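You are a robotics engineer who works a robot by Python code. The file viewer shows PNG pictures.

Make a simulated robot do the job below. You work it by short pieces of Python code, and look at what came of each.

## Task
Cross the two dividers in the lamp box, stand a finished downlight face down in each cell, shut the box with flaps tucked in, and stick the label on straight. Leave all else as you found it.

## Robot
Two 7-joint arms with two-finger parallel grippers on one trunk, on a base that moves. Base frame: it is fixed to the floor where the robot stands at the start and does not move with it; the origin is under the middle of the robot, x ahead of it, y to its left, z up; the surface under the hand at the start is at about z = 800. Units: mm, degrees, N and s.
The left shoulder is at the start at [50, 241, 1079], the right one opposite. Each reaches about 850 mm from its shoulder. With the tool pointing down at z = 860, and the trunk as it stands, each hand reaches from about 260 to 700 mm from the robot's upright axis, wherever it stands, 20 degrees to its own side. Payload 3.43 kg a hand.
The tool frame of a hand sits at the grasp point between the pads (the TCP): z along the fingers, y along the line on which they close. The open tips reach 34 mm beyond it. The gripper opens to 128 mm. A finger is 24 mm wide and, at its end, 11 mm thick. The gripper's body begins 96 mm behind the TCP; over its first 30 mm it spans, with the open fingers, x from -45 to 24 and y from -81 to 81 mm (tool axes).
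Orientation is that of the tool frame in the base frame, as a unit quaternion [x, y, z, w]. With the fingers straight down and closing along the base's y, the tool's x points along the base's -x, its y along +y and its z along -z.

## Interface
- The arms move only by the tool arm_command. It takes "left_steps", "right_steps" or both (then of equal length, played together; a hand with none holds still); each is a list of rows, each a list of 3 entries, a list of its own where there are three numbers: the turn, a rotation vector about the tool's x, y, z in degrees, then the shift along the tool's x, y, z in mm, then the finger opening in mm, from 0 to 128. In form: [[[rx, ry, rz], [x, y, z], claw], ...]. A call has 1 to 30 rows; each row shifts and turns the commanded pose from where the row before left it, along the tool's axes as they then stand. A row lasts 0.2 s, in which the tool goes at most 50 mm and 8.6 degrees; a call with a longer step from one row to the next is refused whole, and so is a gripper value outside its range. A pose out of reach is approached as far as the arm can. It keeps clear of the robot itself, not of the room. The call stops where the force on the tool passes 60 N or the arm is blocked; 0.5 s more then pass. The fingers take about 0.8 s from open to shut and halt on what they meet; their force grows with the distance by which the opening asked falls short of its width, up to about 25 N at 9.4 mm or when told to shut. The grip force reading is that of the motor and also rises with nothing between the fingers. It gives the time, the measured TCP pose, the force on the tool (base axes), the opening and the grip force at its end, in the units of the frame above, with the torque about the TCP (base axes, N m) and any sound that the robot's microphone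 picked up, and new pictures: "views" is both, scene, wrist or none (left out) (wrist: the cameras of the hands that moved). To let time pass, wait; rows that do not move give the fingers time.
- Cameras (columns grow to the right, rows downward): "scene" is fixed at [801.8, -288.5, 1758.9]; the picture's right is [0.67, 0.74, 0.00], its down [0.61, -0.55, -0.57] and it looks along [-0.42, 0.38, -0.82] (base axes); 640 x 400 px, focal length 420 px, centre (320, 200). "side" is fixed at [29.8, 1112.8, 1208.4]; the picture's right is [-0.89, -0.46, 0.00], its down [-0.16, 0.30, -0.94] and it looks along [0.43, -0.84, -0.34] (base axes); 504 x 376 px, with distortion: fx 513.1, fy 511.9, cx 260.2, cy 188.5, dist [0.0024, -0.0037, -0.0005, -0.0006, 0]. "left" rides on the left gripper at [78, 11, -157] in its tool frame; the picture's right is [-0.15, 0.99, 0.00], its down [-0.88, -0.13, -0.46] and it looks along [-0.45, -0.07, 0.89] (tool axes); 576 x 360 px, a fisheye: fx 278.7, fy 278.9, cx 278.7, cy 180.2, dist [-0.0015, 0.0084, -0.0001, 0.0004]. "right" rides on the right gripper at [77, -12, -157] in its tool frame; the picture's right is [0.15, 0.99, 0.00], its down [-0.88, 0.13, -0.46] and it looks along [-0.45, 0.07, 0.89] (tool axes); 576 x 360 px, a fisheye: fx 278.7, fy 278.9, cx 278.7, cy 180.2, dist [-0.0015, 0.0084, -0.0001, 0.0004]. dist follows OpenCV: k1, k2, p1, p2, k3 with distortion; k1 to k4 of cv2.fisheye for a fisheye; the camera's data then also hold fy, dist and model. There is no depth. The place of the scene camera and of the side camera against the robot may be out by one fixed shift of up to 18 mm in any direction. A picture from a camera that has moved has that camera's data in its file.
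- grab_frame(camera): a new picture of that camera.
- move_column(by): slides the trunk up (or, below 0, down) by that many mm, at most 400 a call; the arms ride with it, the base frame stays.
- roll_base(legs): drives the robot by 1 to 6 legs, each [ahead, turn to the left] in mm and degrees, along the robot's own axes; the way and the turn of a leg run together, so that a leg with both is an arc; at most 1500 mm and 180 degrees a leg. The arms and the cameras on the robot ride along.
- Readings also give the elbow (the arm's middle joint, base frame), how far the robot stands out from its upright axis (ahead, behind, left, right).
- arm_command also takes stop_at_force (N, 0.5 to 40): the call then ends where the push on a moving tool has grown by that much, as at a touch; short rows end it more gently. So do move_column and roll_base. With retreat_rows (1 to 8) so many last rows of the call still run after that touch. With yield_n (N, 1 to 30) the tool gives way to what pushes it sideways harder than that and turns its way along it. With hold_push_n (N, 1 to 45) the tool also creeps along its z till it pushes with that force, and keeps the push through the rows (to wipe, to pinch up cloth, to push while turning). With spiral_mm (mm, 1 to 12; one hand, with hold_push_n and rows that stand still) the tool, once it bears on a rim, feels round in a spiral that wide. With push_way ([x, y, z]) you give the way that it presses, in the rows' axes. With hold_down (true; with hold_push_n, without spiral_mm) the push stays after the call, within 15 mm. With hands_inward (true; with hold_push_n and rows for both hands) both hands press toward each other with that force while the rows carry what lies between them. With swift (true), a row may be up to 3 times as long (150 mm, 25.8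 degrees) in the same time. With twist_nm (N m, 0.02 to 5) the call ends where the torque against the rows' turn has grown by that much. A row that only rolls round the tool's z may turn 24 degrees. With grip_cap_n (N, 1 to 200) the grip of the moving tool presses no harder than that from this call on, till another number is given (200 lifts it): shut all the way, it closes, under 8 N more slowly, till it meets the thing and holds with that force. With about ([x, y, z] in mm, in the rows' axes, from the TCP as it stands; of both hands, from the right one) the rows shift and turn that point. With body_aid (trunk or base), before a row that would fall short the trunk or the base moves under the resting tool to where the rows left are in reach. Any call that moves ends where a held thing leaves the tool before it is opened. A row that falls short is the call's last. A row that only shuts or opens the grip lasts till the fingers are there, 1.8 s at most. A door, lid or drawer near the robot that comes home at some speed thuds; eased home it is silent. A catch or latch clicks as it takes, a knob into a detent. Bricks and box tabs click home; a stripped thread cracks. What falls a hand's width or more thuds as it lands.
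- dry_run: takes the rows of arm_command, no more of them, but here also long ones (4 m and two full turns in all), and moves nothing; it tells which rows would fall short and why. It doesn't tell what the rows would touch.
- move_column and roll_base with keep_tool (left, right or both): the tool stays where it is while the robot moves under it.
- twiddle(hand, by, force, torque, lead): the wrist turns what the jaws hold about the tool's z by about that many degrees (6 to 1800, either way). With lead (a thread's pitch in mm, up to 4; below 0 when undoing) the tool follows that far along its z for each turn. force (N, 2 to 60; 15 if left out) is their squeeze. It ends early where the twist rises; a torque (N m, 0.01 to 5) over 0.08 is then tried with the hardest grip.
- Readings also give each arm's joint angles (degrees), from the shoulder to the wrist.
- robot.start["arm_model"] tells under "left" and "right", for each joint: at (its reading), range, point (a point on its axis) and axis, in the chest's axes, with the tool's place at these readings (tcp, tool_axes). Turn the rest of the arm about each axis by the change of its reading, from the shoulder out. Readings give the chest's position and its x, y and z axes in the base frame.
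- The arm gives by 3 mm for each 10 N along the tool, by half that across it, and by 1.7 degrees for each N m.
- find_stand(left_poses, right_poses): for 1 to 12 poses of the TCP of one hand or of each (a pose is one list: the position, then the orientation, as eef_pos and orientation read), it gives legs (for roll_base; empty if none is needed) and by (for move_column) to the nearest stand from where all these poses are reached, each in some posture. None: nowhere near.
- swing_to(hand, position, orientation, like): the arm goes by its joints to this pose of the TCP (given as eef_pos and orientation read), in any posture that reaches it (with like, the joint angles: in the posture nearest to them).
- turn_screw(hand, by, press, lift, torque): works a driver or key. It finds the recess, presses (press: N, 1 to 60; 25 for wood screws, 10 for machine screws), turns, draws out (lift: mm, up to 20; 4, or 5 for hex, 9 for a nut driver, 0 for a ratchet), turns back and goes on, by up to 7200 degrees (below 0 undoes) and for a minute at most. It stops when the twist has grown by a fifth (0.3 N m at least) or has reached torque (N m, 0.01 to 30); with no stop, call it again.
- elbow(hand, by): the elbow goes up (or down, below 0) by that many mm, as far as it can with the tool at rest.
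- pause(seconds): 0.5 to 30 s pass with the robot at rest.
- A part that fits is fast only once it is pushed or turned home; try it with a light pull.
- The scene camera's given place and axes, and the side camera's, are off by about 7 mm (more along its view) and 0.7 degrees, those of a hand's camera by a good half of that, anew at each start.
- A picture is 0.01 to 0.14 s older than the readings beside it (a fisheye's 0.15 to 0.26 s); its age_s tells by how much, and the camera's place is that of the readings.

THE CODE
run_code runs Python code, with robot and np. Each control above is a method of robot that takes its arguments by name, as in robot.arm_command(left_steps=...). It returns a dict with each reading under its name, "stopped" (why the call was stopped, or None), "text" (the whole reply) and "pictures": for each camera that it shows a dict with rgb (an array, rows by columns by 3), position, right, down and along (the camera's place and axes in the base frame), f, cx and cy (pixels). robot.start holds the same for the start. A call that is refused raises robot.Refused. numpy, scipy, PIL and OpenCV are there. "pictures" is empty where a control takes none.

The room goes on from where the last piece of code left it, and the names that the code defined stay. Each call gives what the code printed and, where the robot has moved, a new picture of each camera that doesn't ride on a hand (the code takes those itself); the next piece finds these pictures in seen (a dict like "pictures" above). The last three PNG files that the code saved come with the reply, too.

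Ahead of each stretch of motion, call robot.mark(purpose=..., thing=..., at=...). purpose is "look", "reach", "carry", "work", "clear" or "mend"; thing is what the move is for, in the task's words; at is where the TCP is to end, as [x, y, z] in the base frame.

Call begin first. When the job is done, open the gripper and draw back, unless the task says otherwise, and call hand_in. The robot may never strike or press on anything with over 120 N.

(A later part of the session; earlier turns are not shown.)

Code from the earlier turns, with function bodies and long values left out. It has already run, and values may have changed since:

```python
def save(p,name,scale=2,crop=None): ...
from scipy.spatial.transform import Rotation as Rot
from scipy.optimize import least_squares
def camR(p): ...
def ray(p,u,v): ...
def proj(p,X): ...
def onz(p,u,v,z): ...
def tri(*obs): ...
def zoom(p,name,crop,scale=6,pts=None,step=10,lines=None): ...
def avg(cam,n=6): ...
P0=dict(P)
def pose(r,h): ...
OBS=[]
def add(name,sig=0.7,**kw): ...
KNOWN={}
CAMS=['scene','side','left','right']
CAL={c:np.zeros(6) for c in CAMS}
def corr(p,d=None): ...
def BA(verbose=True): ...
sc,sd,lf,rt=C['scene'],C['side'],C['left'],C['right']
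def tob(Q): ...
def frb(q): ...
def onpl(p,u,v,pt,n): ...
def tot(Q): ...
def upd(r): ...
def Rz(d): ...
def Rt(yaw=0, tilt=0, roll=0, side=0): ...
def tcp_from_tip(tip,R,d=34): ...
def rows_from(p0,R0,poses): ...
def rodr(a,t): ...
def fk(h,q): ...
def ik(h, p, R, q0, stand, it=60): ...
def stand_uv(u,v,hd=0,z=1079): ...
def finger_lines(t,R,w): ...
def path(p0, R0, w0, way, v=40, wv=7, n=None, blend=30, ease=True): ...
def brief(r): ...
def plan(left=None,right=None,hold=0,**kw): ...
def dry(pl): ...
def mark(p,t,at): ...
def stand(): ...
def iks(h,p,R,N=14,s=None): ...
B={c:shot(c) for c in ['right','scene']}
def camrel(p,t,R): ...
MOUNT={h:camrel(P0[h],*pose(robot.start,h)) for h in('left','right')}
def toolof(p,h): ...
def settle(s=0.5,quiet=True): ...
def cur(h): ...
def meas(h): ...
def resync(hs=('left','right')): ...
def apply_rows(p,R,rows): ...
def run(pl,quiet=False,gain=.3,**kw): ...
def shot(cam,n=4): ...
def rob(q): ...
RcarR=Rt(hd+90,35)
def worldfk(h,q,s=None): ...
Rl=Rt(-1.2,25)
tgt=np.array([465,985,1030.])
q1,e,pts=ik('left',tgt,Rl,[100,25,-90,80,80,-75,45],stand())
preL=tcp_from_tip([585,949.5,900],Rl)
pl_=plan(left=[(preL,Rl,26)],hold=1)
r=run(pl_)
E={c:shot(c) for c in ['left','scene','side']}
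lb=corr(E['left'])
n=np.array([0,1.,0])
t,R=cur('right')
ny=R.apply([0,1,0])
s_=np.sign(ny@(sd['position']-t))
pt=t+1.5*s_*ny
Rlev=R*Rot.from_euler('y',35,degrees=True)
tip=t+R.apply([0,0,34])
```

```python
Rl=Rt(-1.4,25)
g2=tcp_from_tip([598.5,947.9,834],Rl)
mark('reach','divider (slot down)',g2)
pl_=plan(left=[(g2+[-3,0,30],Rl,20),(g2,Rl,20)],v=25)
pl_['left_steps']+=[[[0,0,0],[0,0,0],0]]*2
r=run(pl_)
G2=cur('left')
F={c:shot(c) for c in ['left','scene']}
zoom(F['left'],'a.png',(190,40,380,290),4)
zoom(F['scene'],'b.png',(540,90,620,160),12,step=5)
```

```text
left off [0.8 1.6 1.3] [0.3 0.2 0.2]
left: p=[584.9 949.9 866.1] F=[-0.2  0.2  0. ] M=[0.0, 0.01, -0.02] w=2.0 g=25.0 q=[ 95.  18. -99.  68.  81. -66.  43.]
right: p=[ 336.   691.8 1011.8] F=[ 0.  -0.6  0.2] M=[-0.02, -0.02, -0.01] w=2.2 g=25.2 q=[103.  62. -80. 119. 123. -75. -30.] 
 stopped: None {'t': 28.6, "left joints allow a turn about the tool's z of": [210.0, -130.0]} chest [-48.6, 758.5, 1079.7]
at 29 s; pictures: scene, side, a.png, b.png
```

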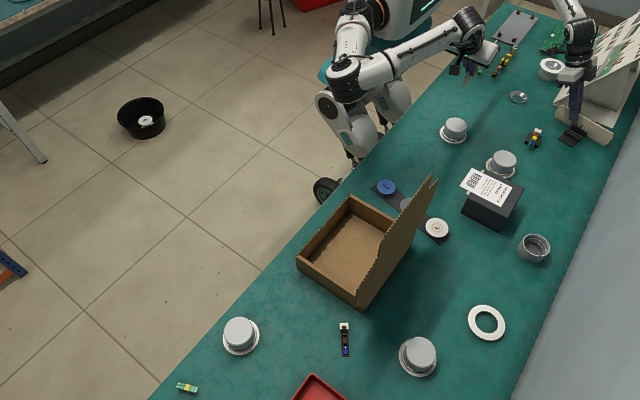

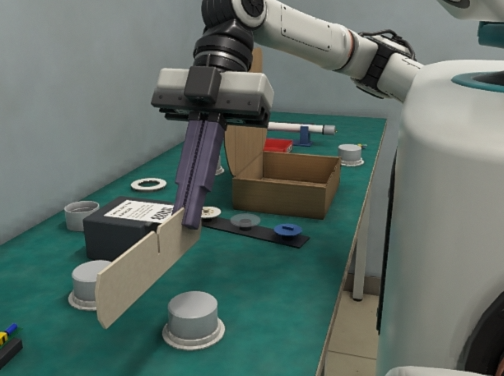

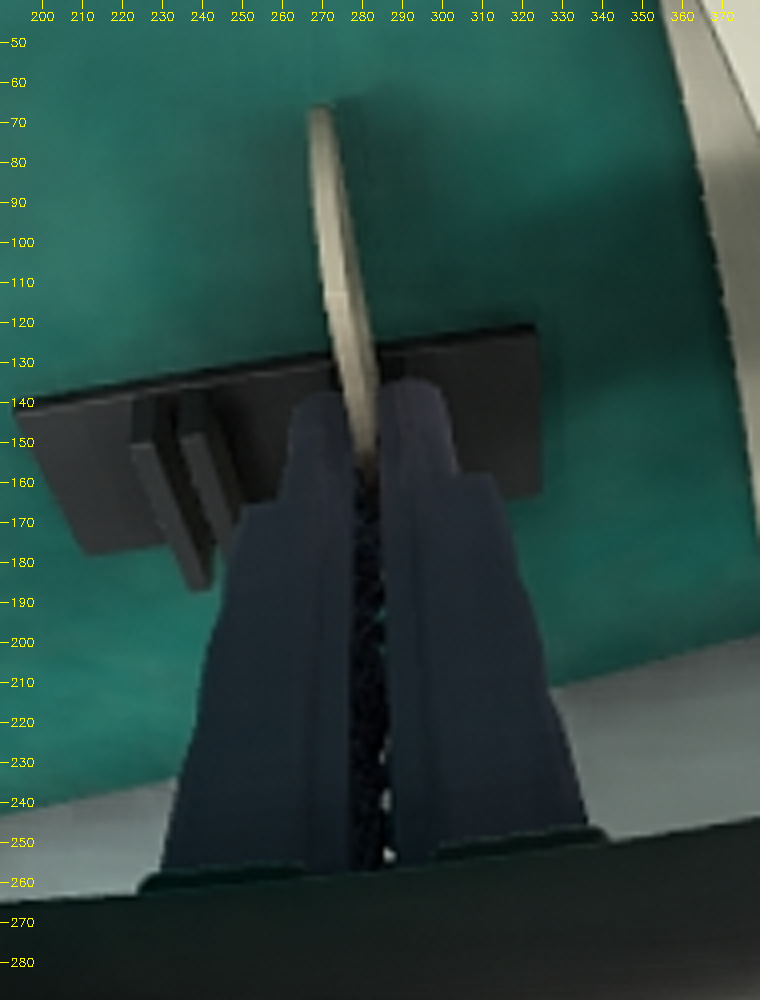

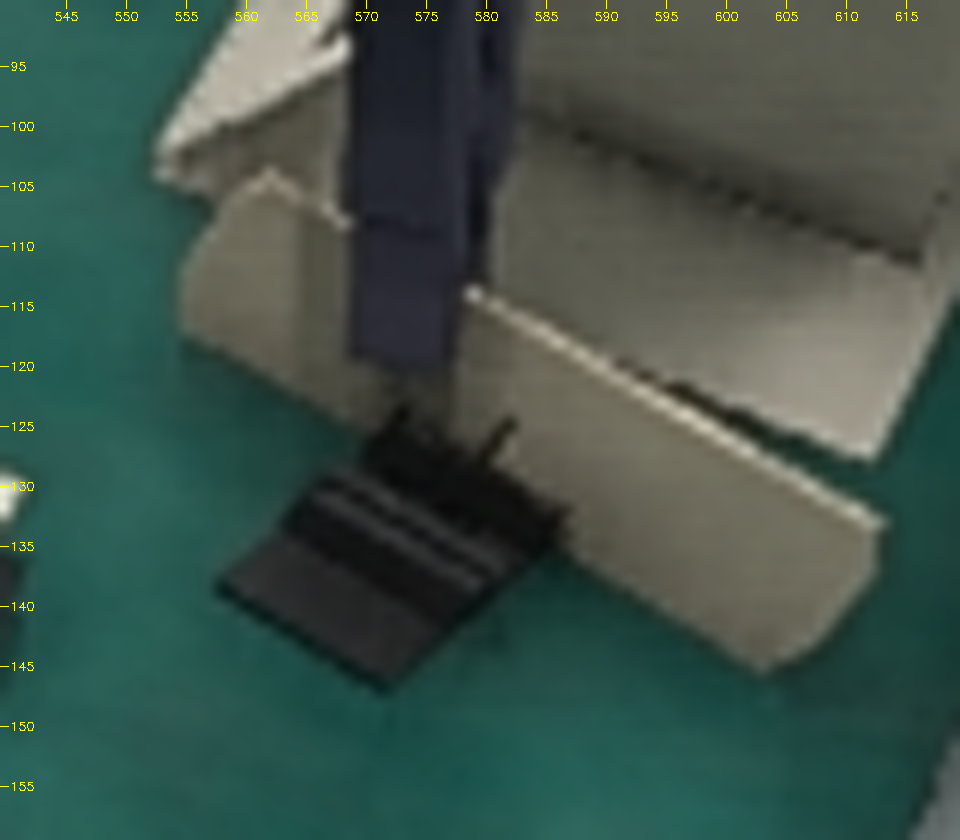

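```python
t,R=cur('left');hd=stand()[2]
carL=rob([385,190,1010]);RcarL=Rt(hd,25)
pl_=plan(left=[(t+[0,0,40],R,0),(t+[-25,0,85],R,0),(carL,RcarL,0)],blend=20)
d=dry(pl_)
assert 'every row' in d['text']
mark('carry','divider (slot down)',carL);r=run(pl_)
H={c:shot(c) for c in ['side','left','right']}
def simlegs(x,y,h,legs):
    for a,tn in legs:
        for i in range(100):
            h+=tn/200;x+=a/100*np.cos(np.radians(h));y+=a/100*np.sin(np.radians(h));h+=tn/200
    return x,y,h
s=stand()
goal=frb([-337,0,0])
def f(z): 
    x,y,h=simlegs(s[0],s[1],s[2],[[-160,z[0]],[z[1],0],[85,11.7-s[2]-z[0]]]);return [x-goal[0],y-goal[1]]
z=least_squares(f,[90,-680]).x
legs=[[-160,float(z[0])],[float(z[1]),0],[85,float(11.7-s[2]-z[0])]];print(legs,tot(goal))
zoom(H['side'],'a.png',(0,0,504,376),2,step=40)
```

```text
dry 11 rows: every row is in reach
left off [0.7 0.2 1.3] [-0.3 -0.1  0.1]
left: p=[ 300.1 1010.1 1011.3] F=[ 0.2 -0.1  0. ] M=[0.01, 0.03, -0.01] w=2.0 g=25.2 q=[121.  54. -89. 133.  96. -92.  79.]
right: p=[ 336.1  691.7 1011.7] F=[ 0.5  0.2 -0.2] M=[0.0, 0.0, 0.03] w=2.2 g=24.8 q=[103.  62. -80. 119. 123. -75. -30.] 
 stopped: None {'t': 31.3, "left joints allow a turn about the tool's z of": [250.0, -90.0]} chest [-48.4, 757.4, 1076.7]
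[[-160, 91.90311494210842], [-687.4729676437936, 0], [85, -89.77564113073943]] [54.1 19.2  0. ]
at 31 s; pictures: scene, side, a.png
```

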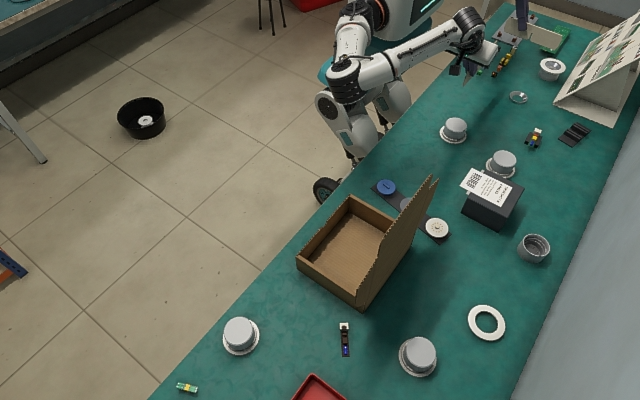

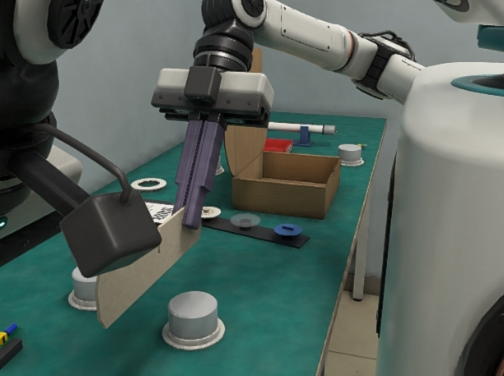

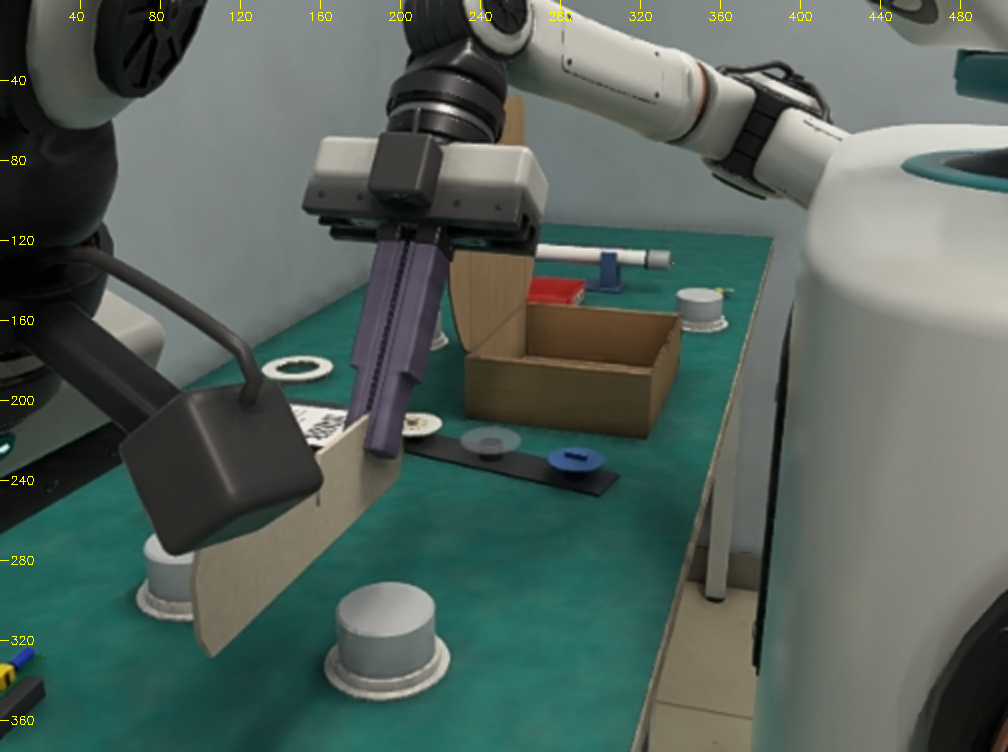

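```python
mark('carry','dividers',frb([30,-110,1010]))
r=upd(robot.roll_base(legs=legs));brief(r);print(r['robot x, y, heading'])
r=settle(quiet=False);resync()
print(stand(),tob([*stand()[:2],0]))
J={c:shot(c) for c in CAMS}
zoom(J['left'],'a.png',(0,0,576,360),2,step=40)
zoom(J['right'],'b.png',(0,0,576,360),2,step=40)
zoom(J['side'],'c.png',(180,0,420,240),5,step=20)
```

```text
left: p=[ 374.9  297.  1010.6] F=[0.3 0.  0.5] M=[0.03, 0.02, 0.02] w=2.0 g=24.7 q=[121.  54. -89. 133.  96. -92.  79.]
right: p=[ 433.   -18.6 1012.9] F=[-0.1  0.7  0.2] M=[-0.02, -0.02, -0.01] w=2.2 g=25.0 q=[103.  62. -80. 119. 123. -75. -30.] 
 stopped: None {'t': 48.6} chest [44.6, 21.0, 1077.9]
[44.8, 23.2, 13.2]
left: p=[ 375.1  297.  1010.4] F=[-0.3 -0.3  0.2] M=[-0.02, -0.01, -0.01] w=2.0 g=24.6 q=[121.  54. -89. 133.  96. -92.  79.]
right: p=[ 433.   -18.6 1012.8] F=[ 0.   0.9 -0.1] M=[0.01, 0.0, 0.0] w=2.2 g=25.2 q=[103.  62. -80. 119. 123. -75. -30.] 
 stopped: None {'t': 49.1} chest [44.7, 21.0, 1077.9]
(44.7, 21.0, np.float64(13.49149902067412), 1077.9) [-343.3   -7.3    0. ]
at 49 s; pictures: scene, side, a.png, b.png, c.png
```

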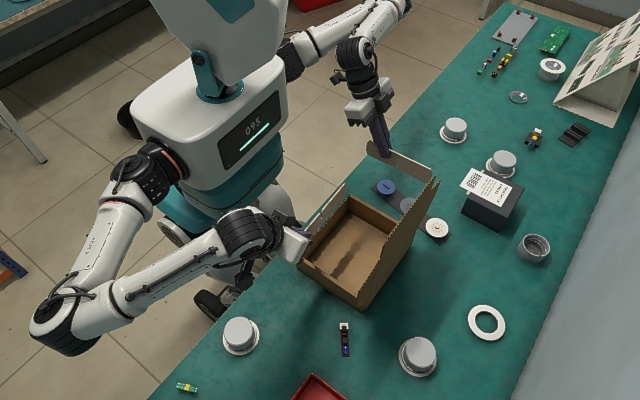

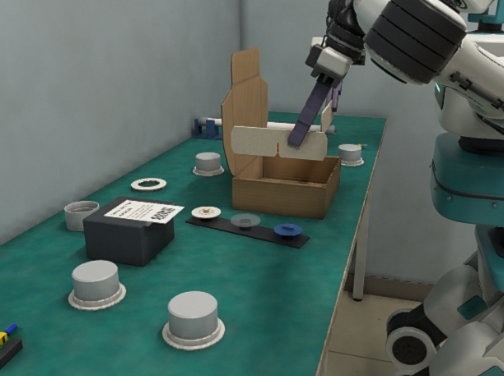

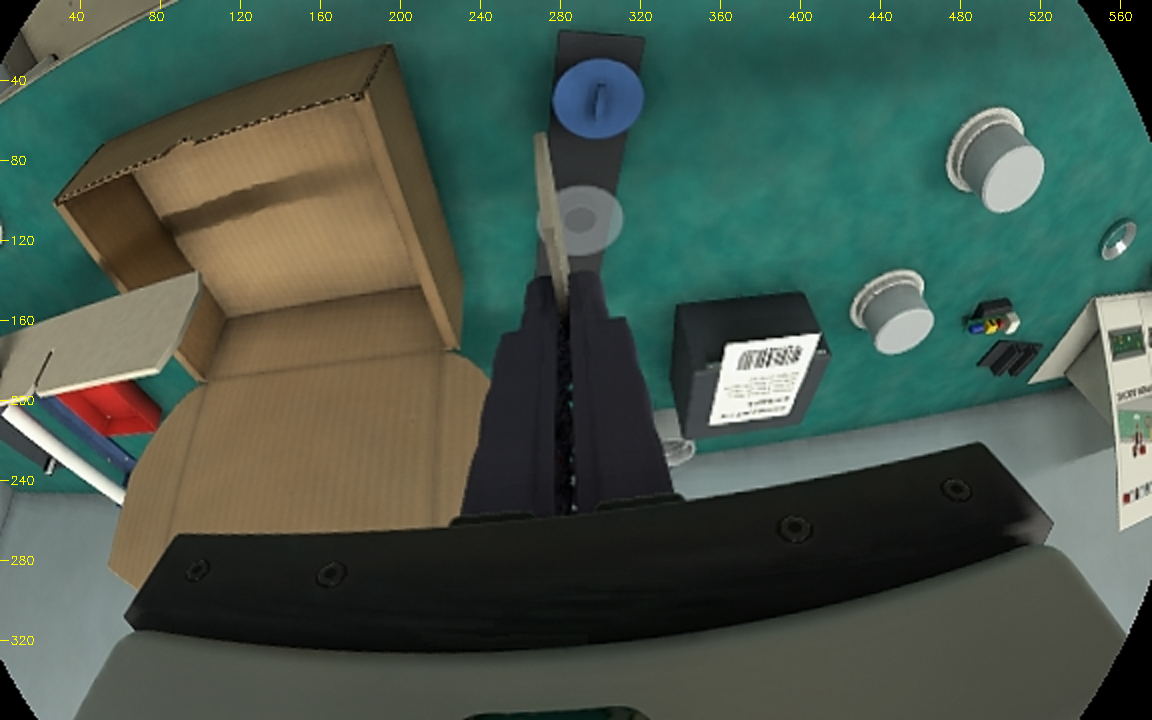

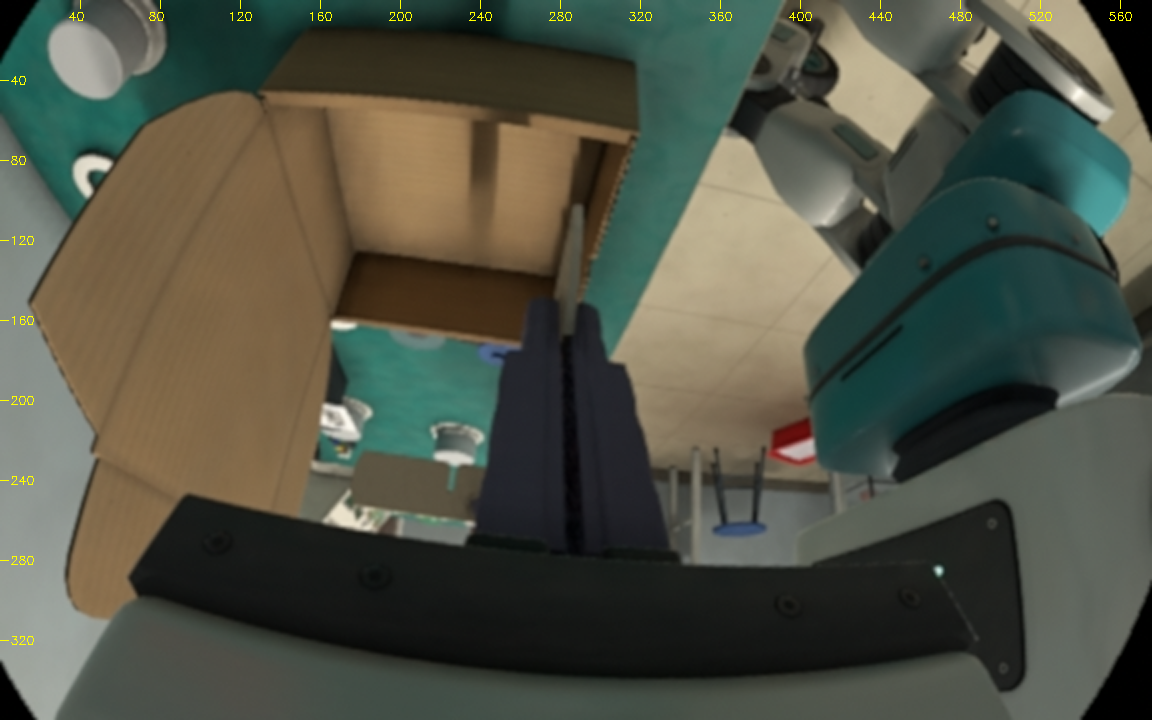

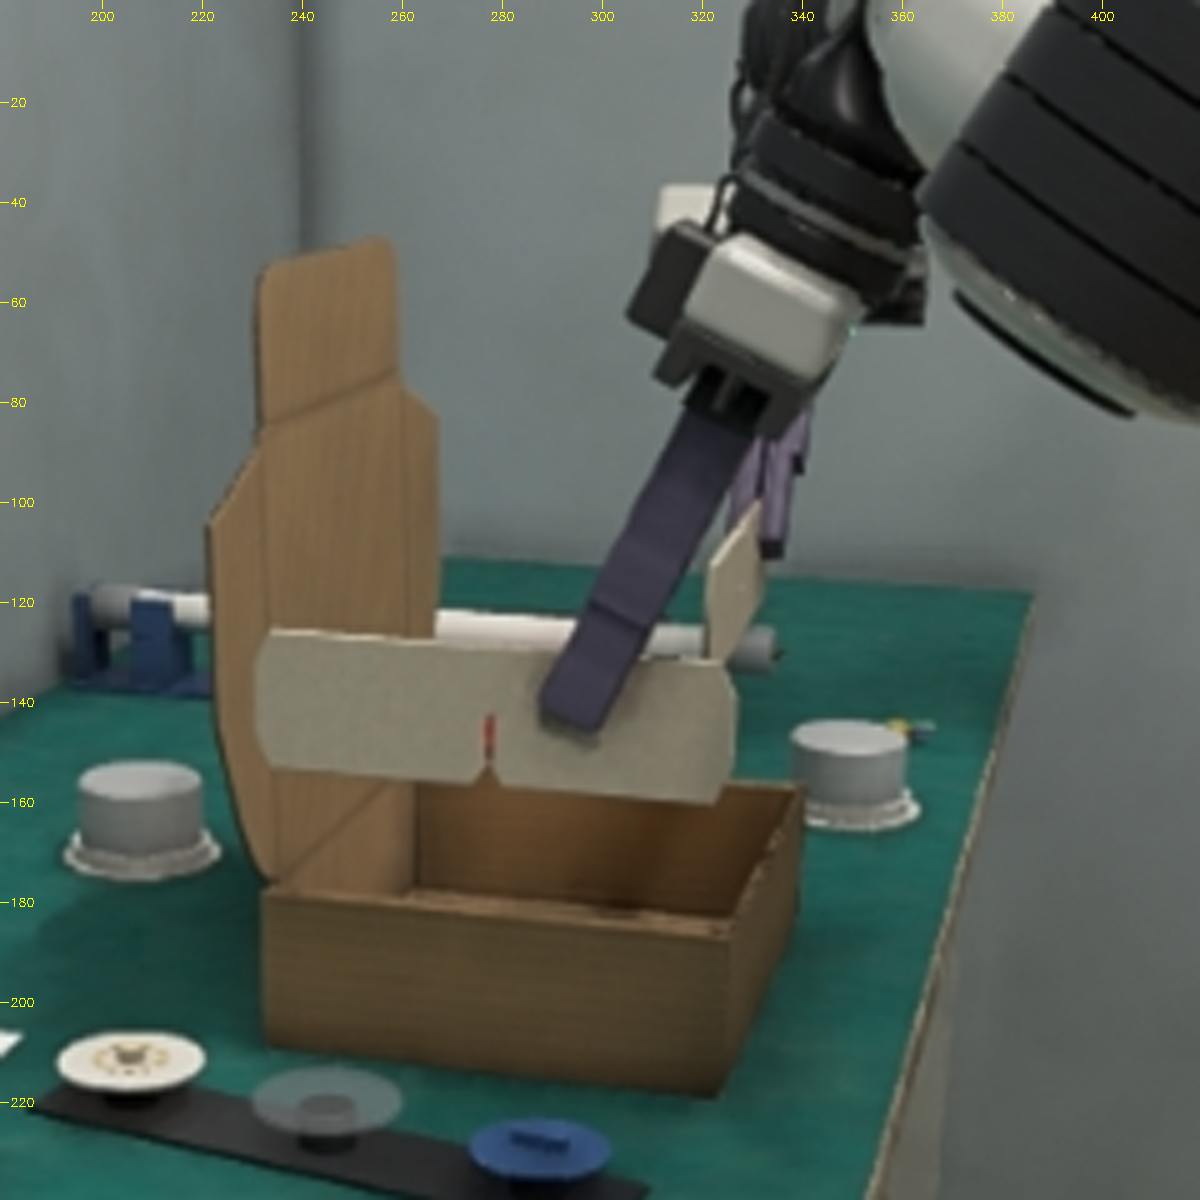

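```python
def boxlines(D=195,W=115,Hh=868,z0=799,wall=9.5):
    o=[[0,-W],[0,W],[D,W],[D,-W],[0,-W]];i=[[3,-W+wall],[3,W-wall],[D-3,W-wall],[D-3,-W+wall],[3,-W+wall]]
    L=[[frb([x,y,Hh]) for x,y in o],[frb([x,y,z0]) for x,y in o],[frb([x,y,Hh]) for x,y in i],[frb([x,y,z0+3]) for x,y in i]]
    return L
jl,jr=corr(J['left']),corr(J['right'])
zoom(jl,'a.png',(15,10,255,210),5,lines=boxlines())
zoom(jr,'b.png',(115,0,335,185),5,lines=boxlines())
zoom(jr,'c.png',(0,30,260,320),4,step=20)
```

```text
at 49 s; pictures: a.png, b.png, c.png
```

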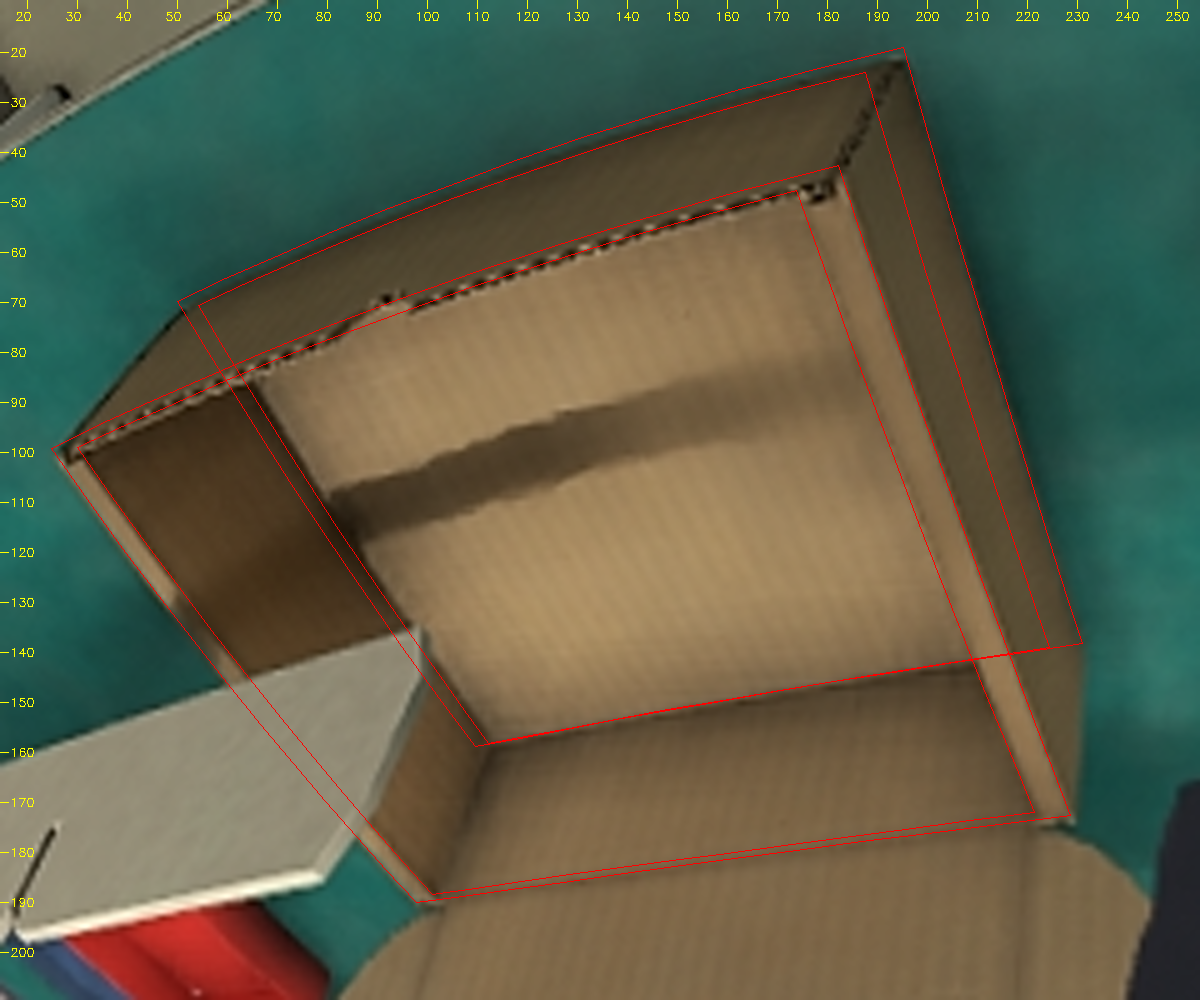

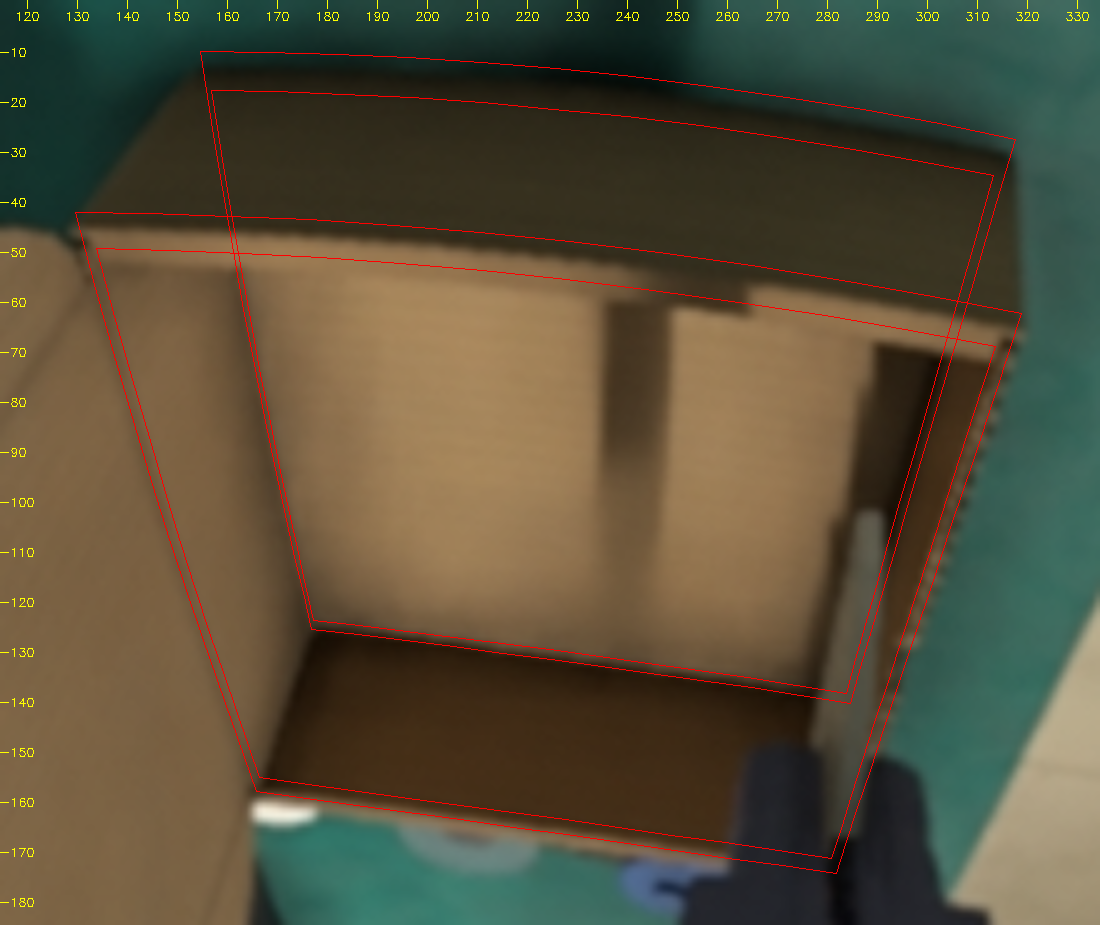

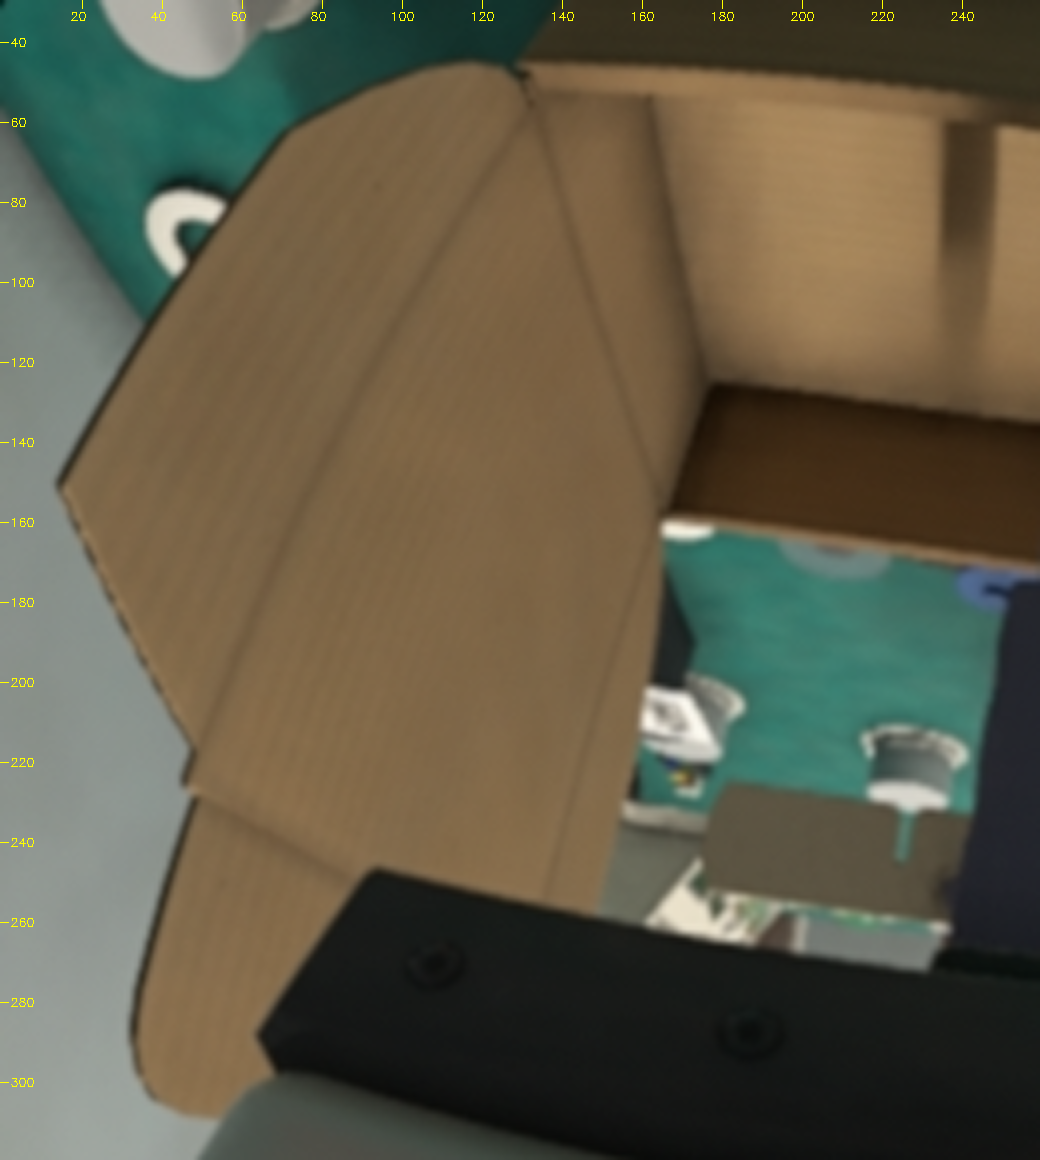

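```python
def addp(p,sig=0.8,**kw):
    for n,(u,v) in kw.items(): OBS.append((n,p,u,v,sig))
addp(J['left'],FL=(182.2,45),FR=(26,100.8),FLb=(195.2,21.6),FRb=(51,71.8),BL=(229.4,174.6),inBRb=(112.2,159.2),BLb=(231,138.6),blue=(298.8,48.8),sNR=(279.3,14.8),sNL=(322.3,18.3),L1=(505.8,88.8),L2=(452.8,165.3),labNR=(361.8,171.3),labNL=(408.8,166.8),labFL=(393.8,210.3),labFR=(354.3,211.8))
addp(J['right'],FR=(319.4,65.2),FRb=(317.6,31),BRb=(154.6,12.6),inBLb=(177.6,126.6),L4=(43.3,28.8),L1=(226.6,228.9))
addp(P0['right'],FRb=(247.5,167),inBLb=(374,252.5))
addp(P0['scene'],BRb=(362,313),h1=(557.3,138.7),h2=(571.5,147.3),d2ft=(612.3,133.3))
addp(P0['side'],BL=(232,178),BLb=(232.5,208.5))
addp(P0['left'],h1=(498,166),h2=(492.7,188),d2ft=(524.3,219.3))
B['right']['tool']=(np.array([537.0,914.5,932.4]),Rt(-2,35))
pb=B['right'];m,Rc=MOUNT['right'];pb['position']=pb['tool'][0]+pb['tool'][1].apply(m);pb['right'],pb['down'],pb['along']=pb['tool'][1].apply(Rc)
addp(pb,h1=(245,103.5),h2=(244.3,132),h3=(343.5,117),h4=(333,143.5),d2ft=(295.5,198))
addp(E['left'],h1=(206.7,106.5),h2=(219.7,141),h3=(311.3,90),h4=(314.3,127),d2ft=(293,198.5))
# finger tips in the tool frame (fix the mounts)
TOOLOBS=[('left',(12,-64,34),193.3,151.2),('left',(12,64,34),372,125.3),('right',(12,64,34),366.7,161.5),('right',(12,-64,34),193,139.5),
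 ('right',(12,-15,34),259.8,146.8),('right',(12,15,34),302.3,152.8),('left',(12,-13,34),262.5,139.5),('left',(12,13,34),300,134)]
OBS=[o for o in OBS if not(o[0] in KNOWN and o[1]['cam'] in('left','right'))]
def toolcam(h,d=None):
    p=dict(P0[h]);m,Rc=MOUNT[h];p['position']=m;p['right'],p['down'],p['along']=Rc;return corr(p,d)
PP={}
def BA(verbose=True):
    names=sorted({o[0] for o in OBS if o[0] not in KNOWN})
    pics=list({id(o[1]):o[1] for o in OBS if o[1]['cam'] in('left','right')}.values())
    X0=[tri(*[(corr(o[1]),o[2],o[3]) for o in OBS if o[0]==n])[0] for n in names]
    k=24+6*len(pics)
    x0=np.r_[np.concatenate([CAL[c] for c in CAMS]),np.zeros(6*len(pics)),np.concatenate(X0)]
    def res(x):
        D={c:x[6*i:6*i+6] for i,c in enumerate(CAMS)}
        Pd={id(p):x[24+6*i:30+6*i] for i,p in enumerate(pics)}
        X=dict(KNOWN);X.update({n:x[k+3*i:k+3+3*i] for i,n in enumerate(names)})
        cache={};r=[]
        for n,p,u,v,s in OBS:
            if id(p) not in cache: cache[id(p)]=corr(p,D[p['cam']]+Pd.get(id(p),0))
            r.append((proj(cache[id(p)],X[n])-[u,v])/s)
        tc={h:toolcam(h,D[h]) for h in('left','right')}
        for h,q,u,v in TOOLOBS: r.append((proj(tc[h],q)-[u,v])/0.8)
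        for c in CAMS: r.append(D[c]/(np.array([12,12,12,.7,.7,.7]) if c in('scene','side') else np.array([4,4,4,.6,.6,.6])))
        for d in Pd.values(): r.append(d/[1.1,1.1,1.1,.2,.2,.2])
        return np.concatenate(r)
    s=least_squares(res,x0,loss='soft_l1')
    for i,c in enumerate(CAMS): CAL[c]=s.x[6*i:6*i+6]
    for i,p in enumerate(pics): PP[id(p)]=s.x[24+6*i:30+6*i]
    X={n:s.x[k+3*i:k+3+3*i] for i,n in enumerate(names)}
    r=res(s.x)
    if verbose:
        np.set_printoptions(precision=2)
        for c in CAMS: print(c,CAL[c])
        for p in pics: print(' pic',p['cam'],PP[id(p)])
        np.set_printoptions(precision=1)
        for n in names: print(n,X[n].round(1),tob(X[n]))
        for i,o in enumerate(OBS):
            e=r[2*i:2*i+2]*o[4]
            if np.linalg.norm(e)>1.2: print('  res',o[0],o[1]['cam'],e.round(1))
        print(r[2*len(OBS):2*len(OBS)+2*len(TOOLOBS)])
    return X
X=BA()
sc,sd=corr(P0['scene']),corr(P0['side'])
```

```text
scene [ -0.13 -11.78   7.69  -0.76   0.42   0.08]
side [ -4.24   1.56 -13.17  -0.14   0.08   0.52]
left [-0.67  0.4   7.94  0.34  0.5  -0.29]
right [-2.44 -5.74  3.85  0.01 -0.1  -0.54]
 pic left [-0.06  0.85 -0.16  0.08 -0.02 -0.01]
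 pic right [ 0.3   0.43 -0.18  0.18 -0.12 -0.  ]
 pic left [-0.01 -0.19 -0.61 -0.03  0.1  -0.05]
 pic right [-0.36 -0.52 -0.22 -0.08  0.04  0.03]
 pic right [-0.06 -0.96 -0.23 -0.17  0.03 -0.03]
 pic left [ 0.21  0.56  0.15  0.09 -0.05  0.03]
BL [549.7 249.6 868.4] [197.6 114.2 868.4]
BLb [548.6 248.7 798. ] [196.4 113.5 798. ]
BRb [592.5  25.  802.4] [ 194.  -114.4  802.4]
FL [356.7 210.4 869.7] [  0.7 114.9 869.7]
FLb [357.  210.6 802.4] [  1.  115.1 802.4]
FR [402.4 -13.6 868.9] [  -0.  -113.6  868.9]
FRb [402.4 -12.7 801.6] [   0.2 -112.7  801.6]
L1 [373.2 650.2 839.6] [106.  542.3 839.6]
L2 [550.9 644.8 840.1] [278.9 500.9 840.1]
L3 [ 446.  -215.4  840.6] [   1.7 -320.1  840.6]
L4 [742.6  47.5 837.9] [ 345.5 -122.9  837.9]
blue [382.9 330.  818.1] [ 50.5 226.7 818.1]
d1slot [628.9 907.5 829.2] [408.6 742.4 829.2]
d2ft [713.1 944.8 855.2] [498.6 761.8 855.2]
h1 [604.1 872.7 799.9] [377.2 713.3 799.9]
h2 [654.2 871.  800.9] [426.  701.5 800.9]
h3 [606.2 982.1 800.8] [401.5 820.  800.8]
h4 [654.7 981.3 803.4] [448.8 809.4 803.4]
inBLb [544.9 239.  806.1] [190.8 104.8 806.1]
inBRb [584.6  34.1 806.1] [ 188.  -103.9  806.1]
labFL [631.7 537.5 874.6] [336.3 379.5 874.6]
labFR [647.2 462.5 873.6] [336.3 302.9 873.6]
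labNL [519.6 514.3 873.8] [221.7 379.5 873.8]
labNR [535.3 439.  872.9] [221.9 302.6 872.9]
ring [799.  221.5 805.3] [436.1  36.1 805.3]
sFL [597.8 354.5 799.6] [266.  207.1 799.6]
sNL [347.9 354.7 800.6] [ 21.3 258.  800.6]
sNR [348.3 305.  799.9] [ 11.7 209.2 799.9]
white [562.9 330.4 818.7] [226.9 190.7 818.7]
  res labFL left [ 0.1 -3.3]
[ 0.8 -0.4 -0.9 -0.2 -1.1  0.4  0.4 -0.2  0.7  0.4 -0.3 -0.3  0.2  0.
 -0.2  0.1]
at 49 s; pictures: none, as the robot has not moved
```

```python
BO=frb([0.3,0.4,0])
jl,jr=corr(J['left'],CAL['left']+PP[id(J['left'])]),corr(J['right'],CAL['right']+PP[id(J['right'])])
def inhand(h,tilt,p,pts,pose_=None):
    t,R=pose_ or cur(h);ny=R.apply([0,1,0]);s_=np.sign(ny@(p['position']-t));pt=t+1.5*s_*ny
    Rlev=R*Rot.from_euler('y',tilt,degrees=True);tip=t+R.apply([0,0,34])
    for nm,u,v in pts: print('  ',nm,Rlev.inv().apply(onpl(p,u,v,pt,ny)-tip))
print('D2 side');inhand('left',25,sd,[('slot top',277.5,142.3),('slot low',277.3,152),('mouth a',274.5,156.5),('mouth b',280,157),('far top',233.5,125.5),('near top',324,131.7),('far bot',233.5,153),('near bot',323,160.7),('tipF',287.5,141),('tipN',298,146.3)])
print('D2 right');inhand('left',25,jr,[('slot top',224.8,244.5),('slot low',226.3,232),('far bot',181,224.8),('far top',176,251.5)])
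print('D1 left');inhand('right',35,jl,[('slot bottom',25.5,174.7),('end top',78,183.7),('end bot',96.5,134.3),('mouth',19,195.5)])
print('D1 side earlier');inhand('right',35,sd,[('slot bottom',158.5,254),('end top',100,274.5),('end bottom',106.3,328.3),('bottom near',199,238),('tipcorner',182,224)],pose_=(np.array([336.6,691.7,1011.2]),RcarR))
zoom(J['scene'],'a.png',(280,130,450,260),7)
zoom(J['left'],'b.png',(0,125,110,210),10)
zoom(J['right'],'c.png',(165,205,255,275),10)
```

```text
D2 side
   slot top [-29.6   1.5   3.8]
   slot low [-29.5   1.5  22.1]
   mouth a [-34.6   1.5  31. ]
   mouth b [-24.3   1.5  31.2]
   far top [-112.7    1.5  -22. ]
   near top [ 53.7   1.5 -21.4]
   far bot [-113.1    1.5   30.4]
   near bot [54.7  1.5 31.8]
   tipF [-11.2   1.5   0.1]
   tipN [8.3 1.5 8.5]
D2 right
   slot top [-29.5  -1.5   5.9]
   slot low [-30.1  -1.5  28.9]
   far bot [-113.7   -1.5   29.9]
   far top [-112.9   -1.5  -19.9]
D1 left
   slot bottom [-59.7   1.5   5. ]
   end top [-153.7    1.5  -21.6]
   end bot [-148.3    1.5   31.8]
   mouth [-67.8   1.5 -20.3]
D1 side earlier
   slot bottom [-64.5   1.5   1.5]
   end top [-156.7    1.5  -24.8]
   end bottom [-156.2    1.5   25.9]
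   bottom near [28.2  1.5 25.8]
   tipcorner [-12.3   1.5  -8.7]
at 49 s; pictures: a.png, b.png, c.png
```

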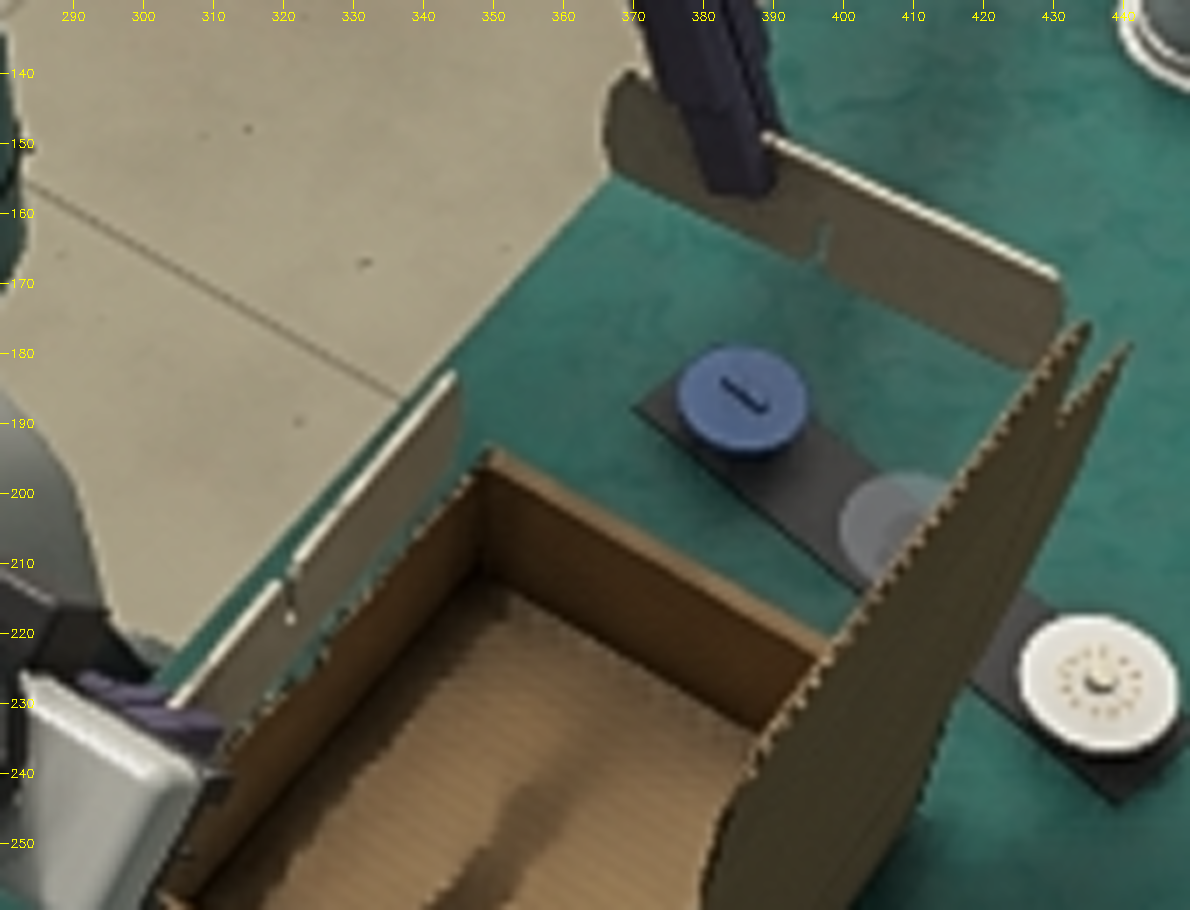

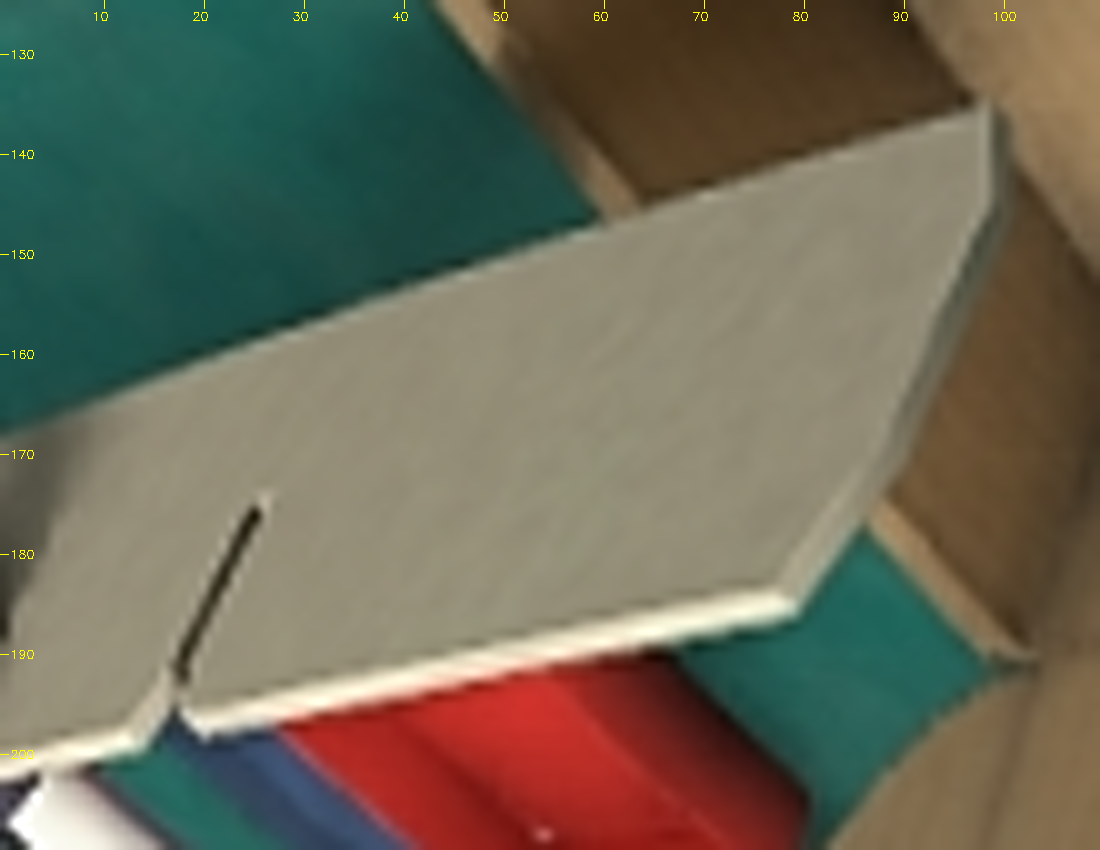

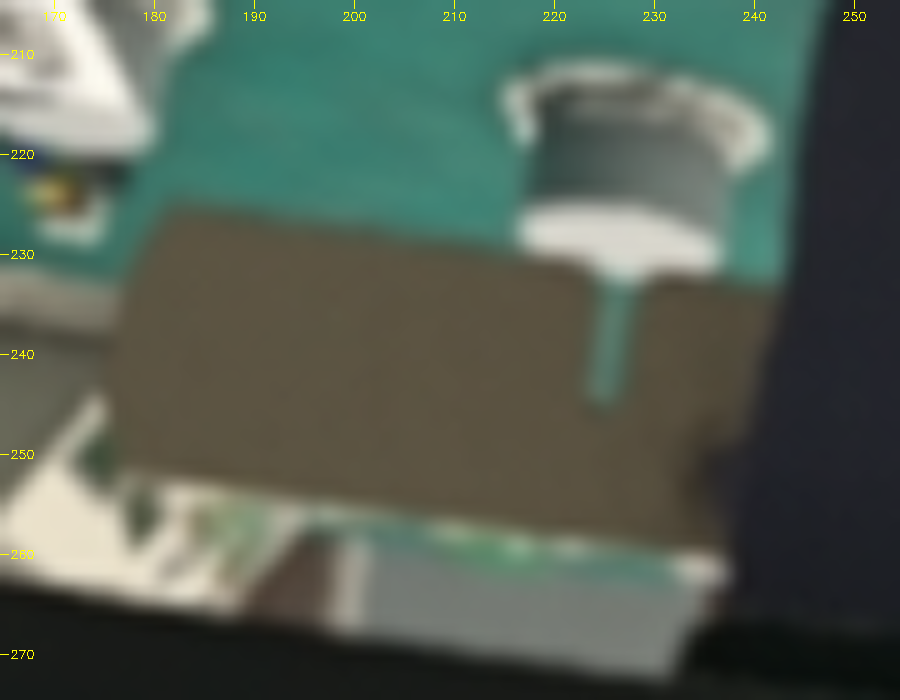

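```python
YB=11.7
R1=Rt(YB+90,35)
CX=99.5
p1=tcp_from_tip(frb([CX,-61,835.5]),R1)
pl_=plan(right=[(p1+[0,0,110],R1,0),(p1+[0,0,9],R1,0)],v=28,blend=35)
d=dry(pl_);assert 'every row' in d['text']
mark('carry','divider (slot up)',p1)
r=run(pl_)
K={c:shot(c) for c in ['left','scene','right']}
def d1lines(c,zb): return [[frb([c[0],c[1]+y,zb+z]) for y,z in[(-92,0),(92,0),(98.5,15),(98.5,37),(93,52),(6,52),(2.3,45),(2.3,26),(-2.3,26),(-2.3,45),(-6,52),(-93,52),(-98.5,37),(-98.5,15),(-92,0)]]]
zoom(corr(K['left']),'a.png',(15,10,255,210),5,lines=d1lines((CX+0,0),813))
zoom(corr(K['scene']),'b.png',(280,180,420,320),7,lines=d1lines((CX+0,0),813))
```

```text
dry 8 rows: every row is in reach
right off [ 0.5  0.1 -1.3] [-0.   0.2 -0. ]
left: p=[ 375.2  296.9 1010.5] F=[0.6 0.7 0.4] M=[0.03, 0.05, -0.01] w=2.0 g=25.0 q=[120.  54. -90. 133.  96. -91.  79.]
right: p=[493.8  39.6 871.1] F=[0.6 0.2 0.3] M=[-0.01, -0.03, 0.0] w=2.2 g=24.7 q=[ 86.  50. -89. 109. 107. -60. -36.] 
 stopped: None {'t': 51.3, "right joints allow a turn about the tool's z of": [240.0, -140.0]} chest [43.9, 22.4, 1083.0]
at 51 s; pictures: scene, side, a.png, b.png
```

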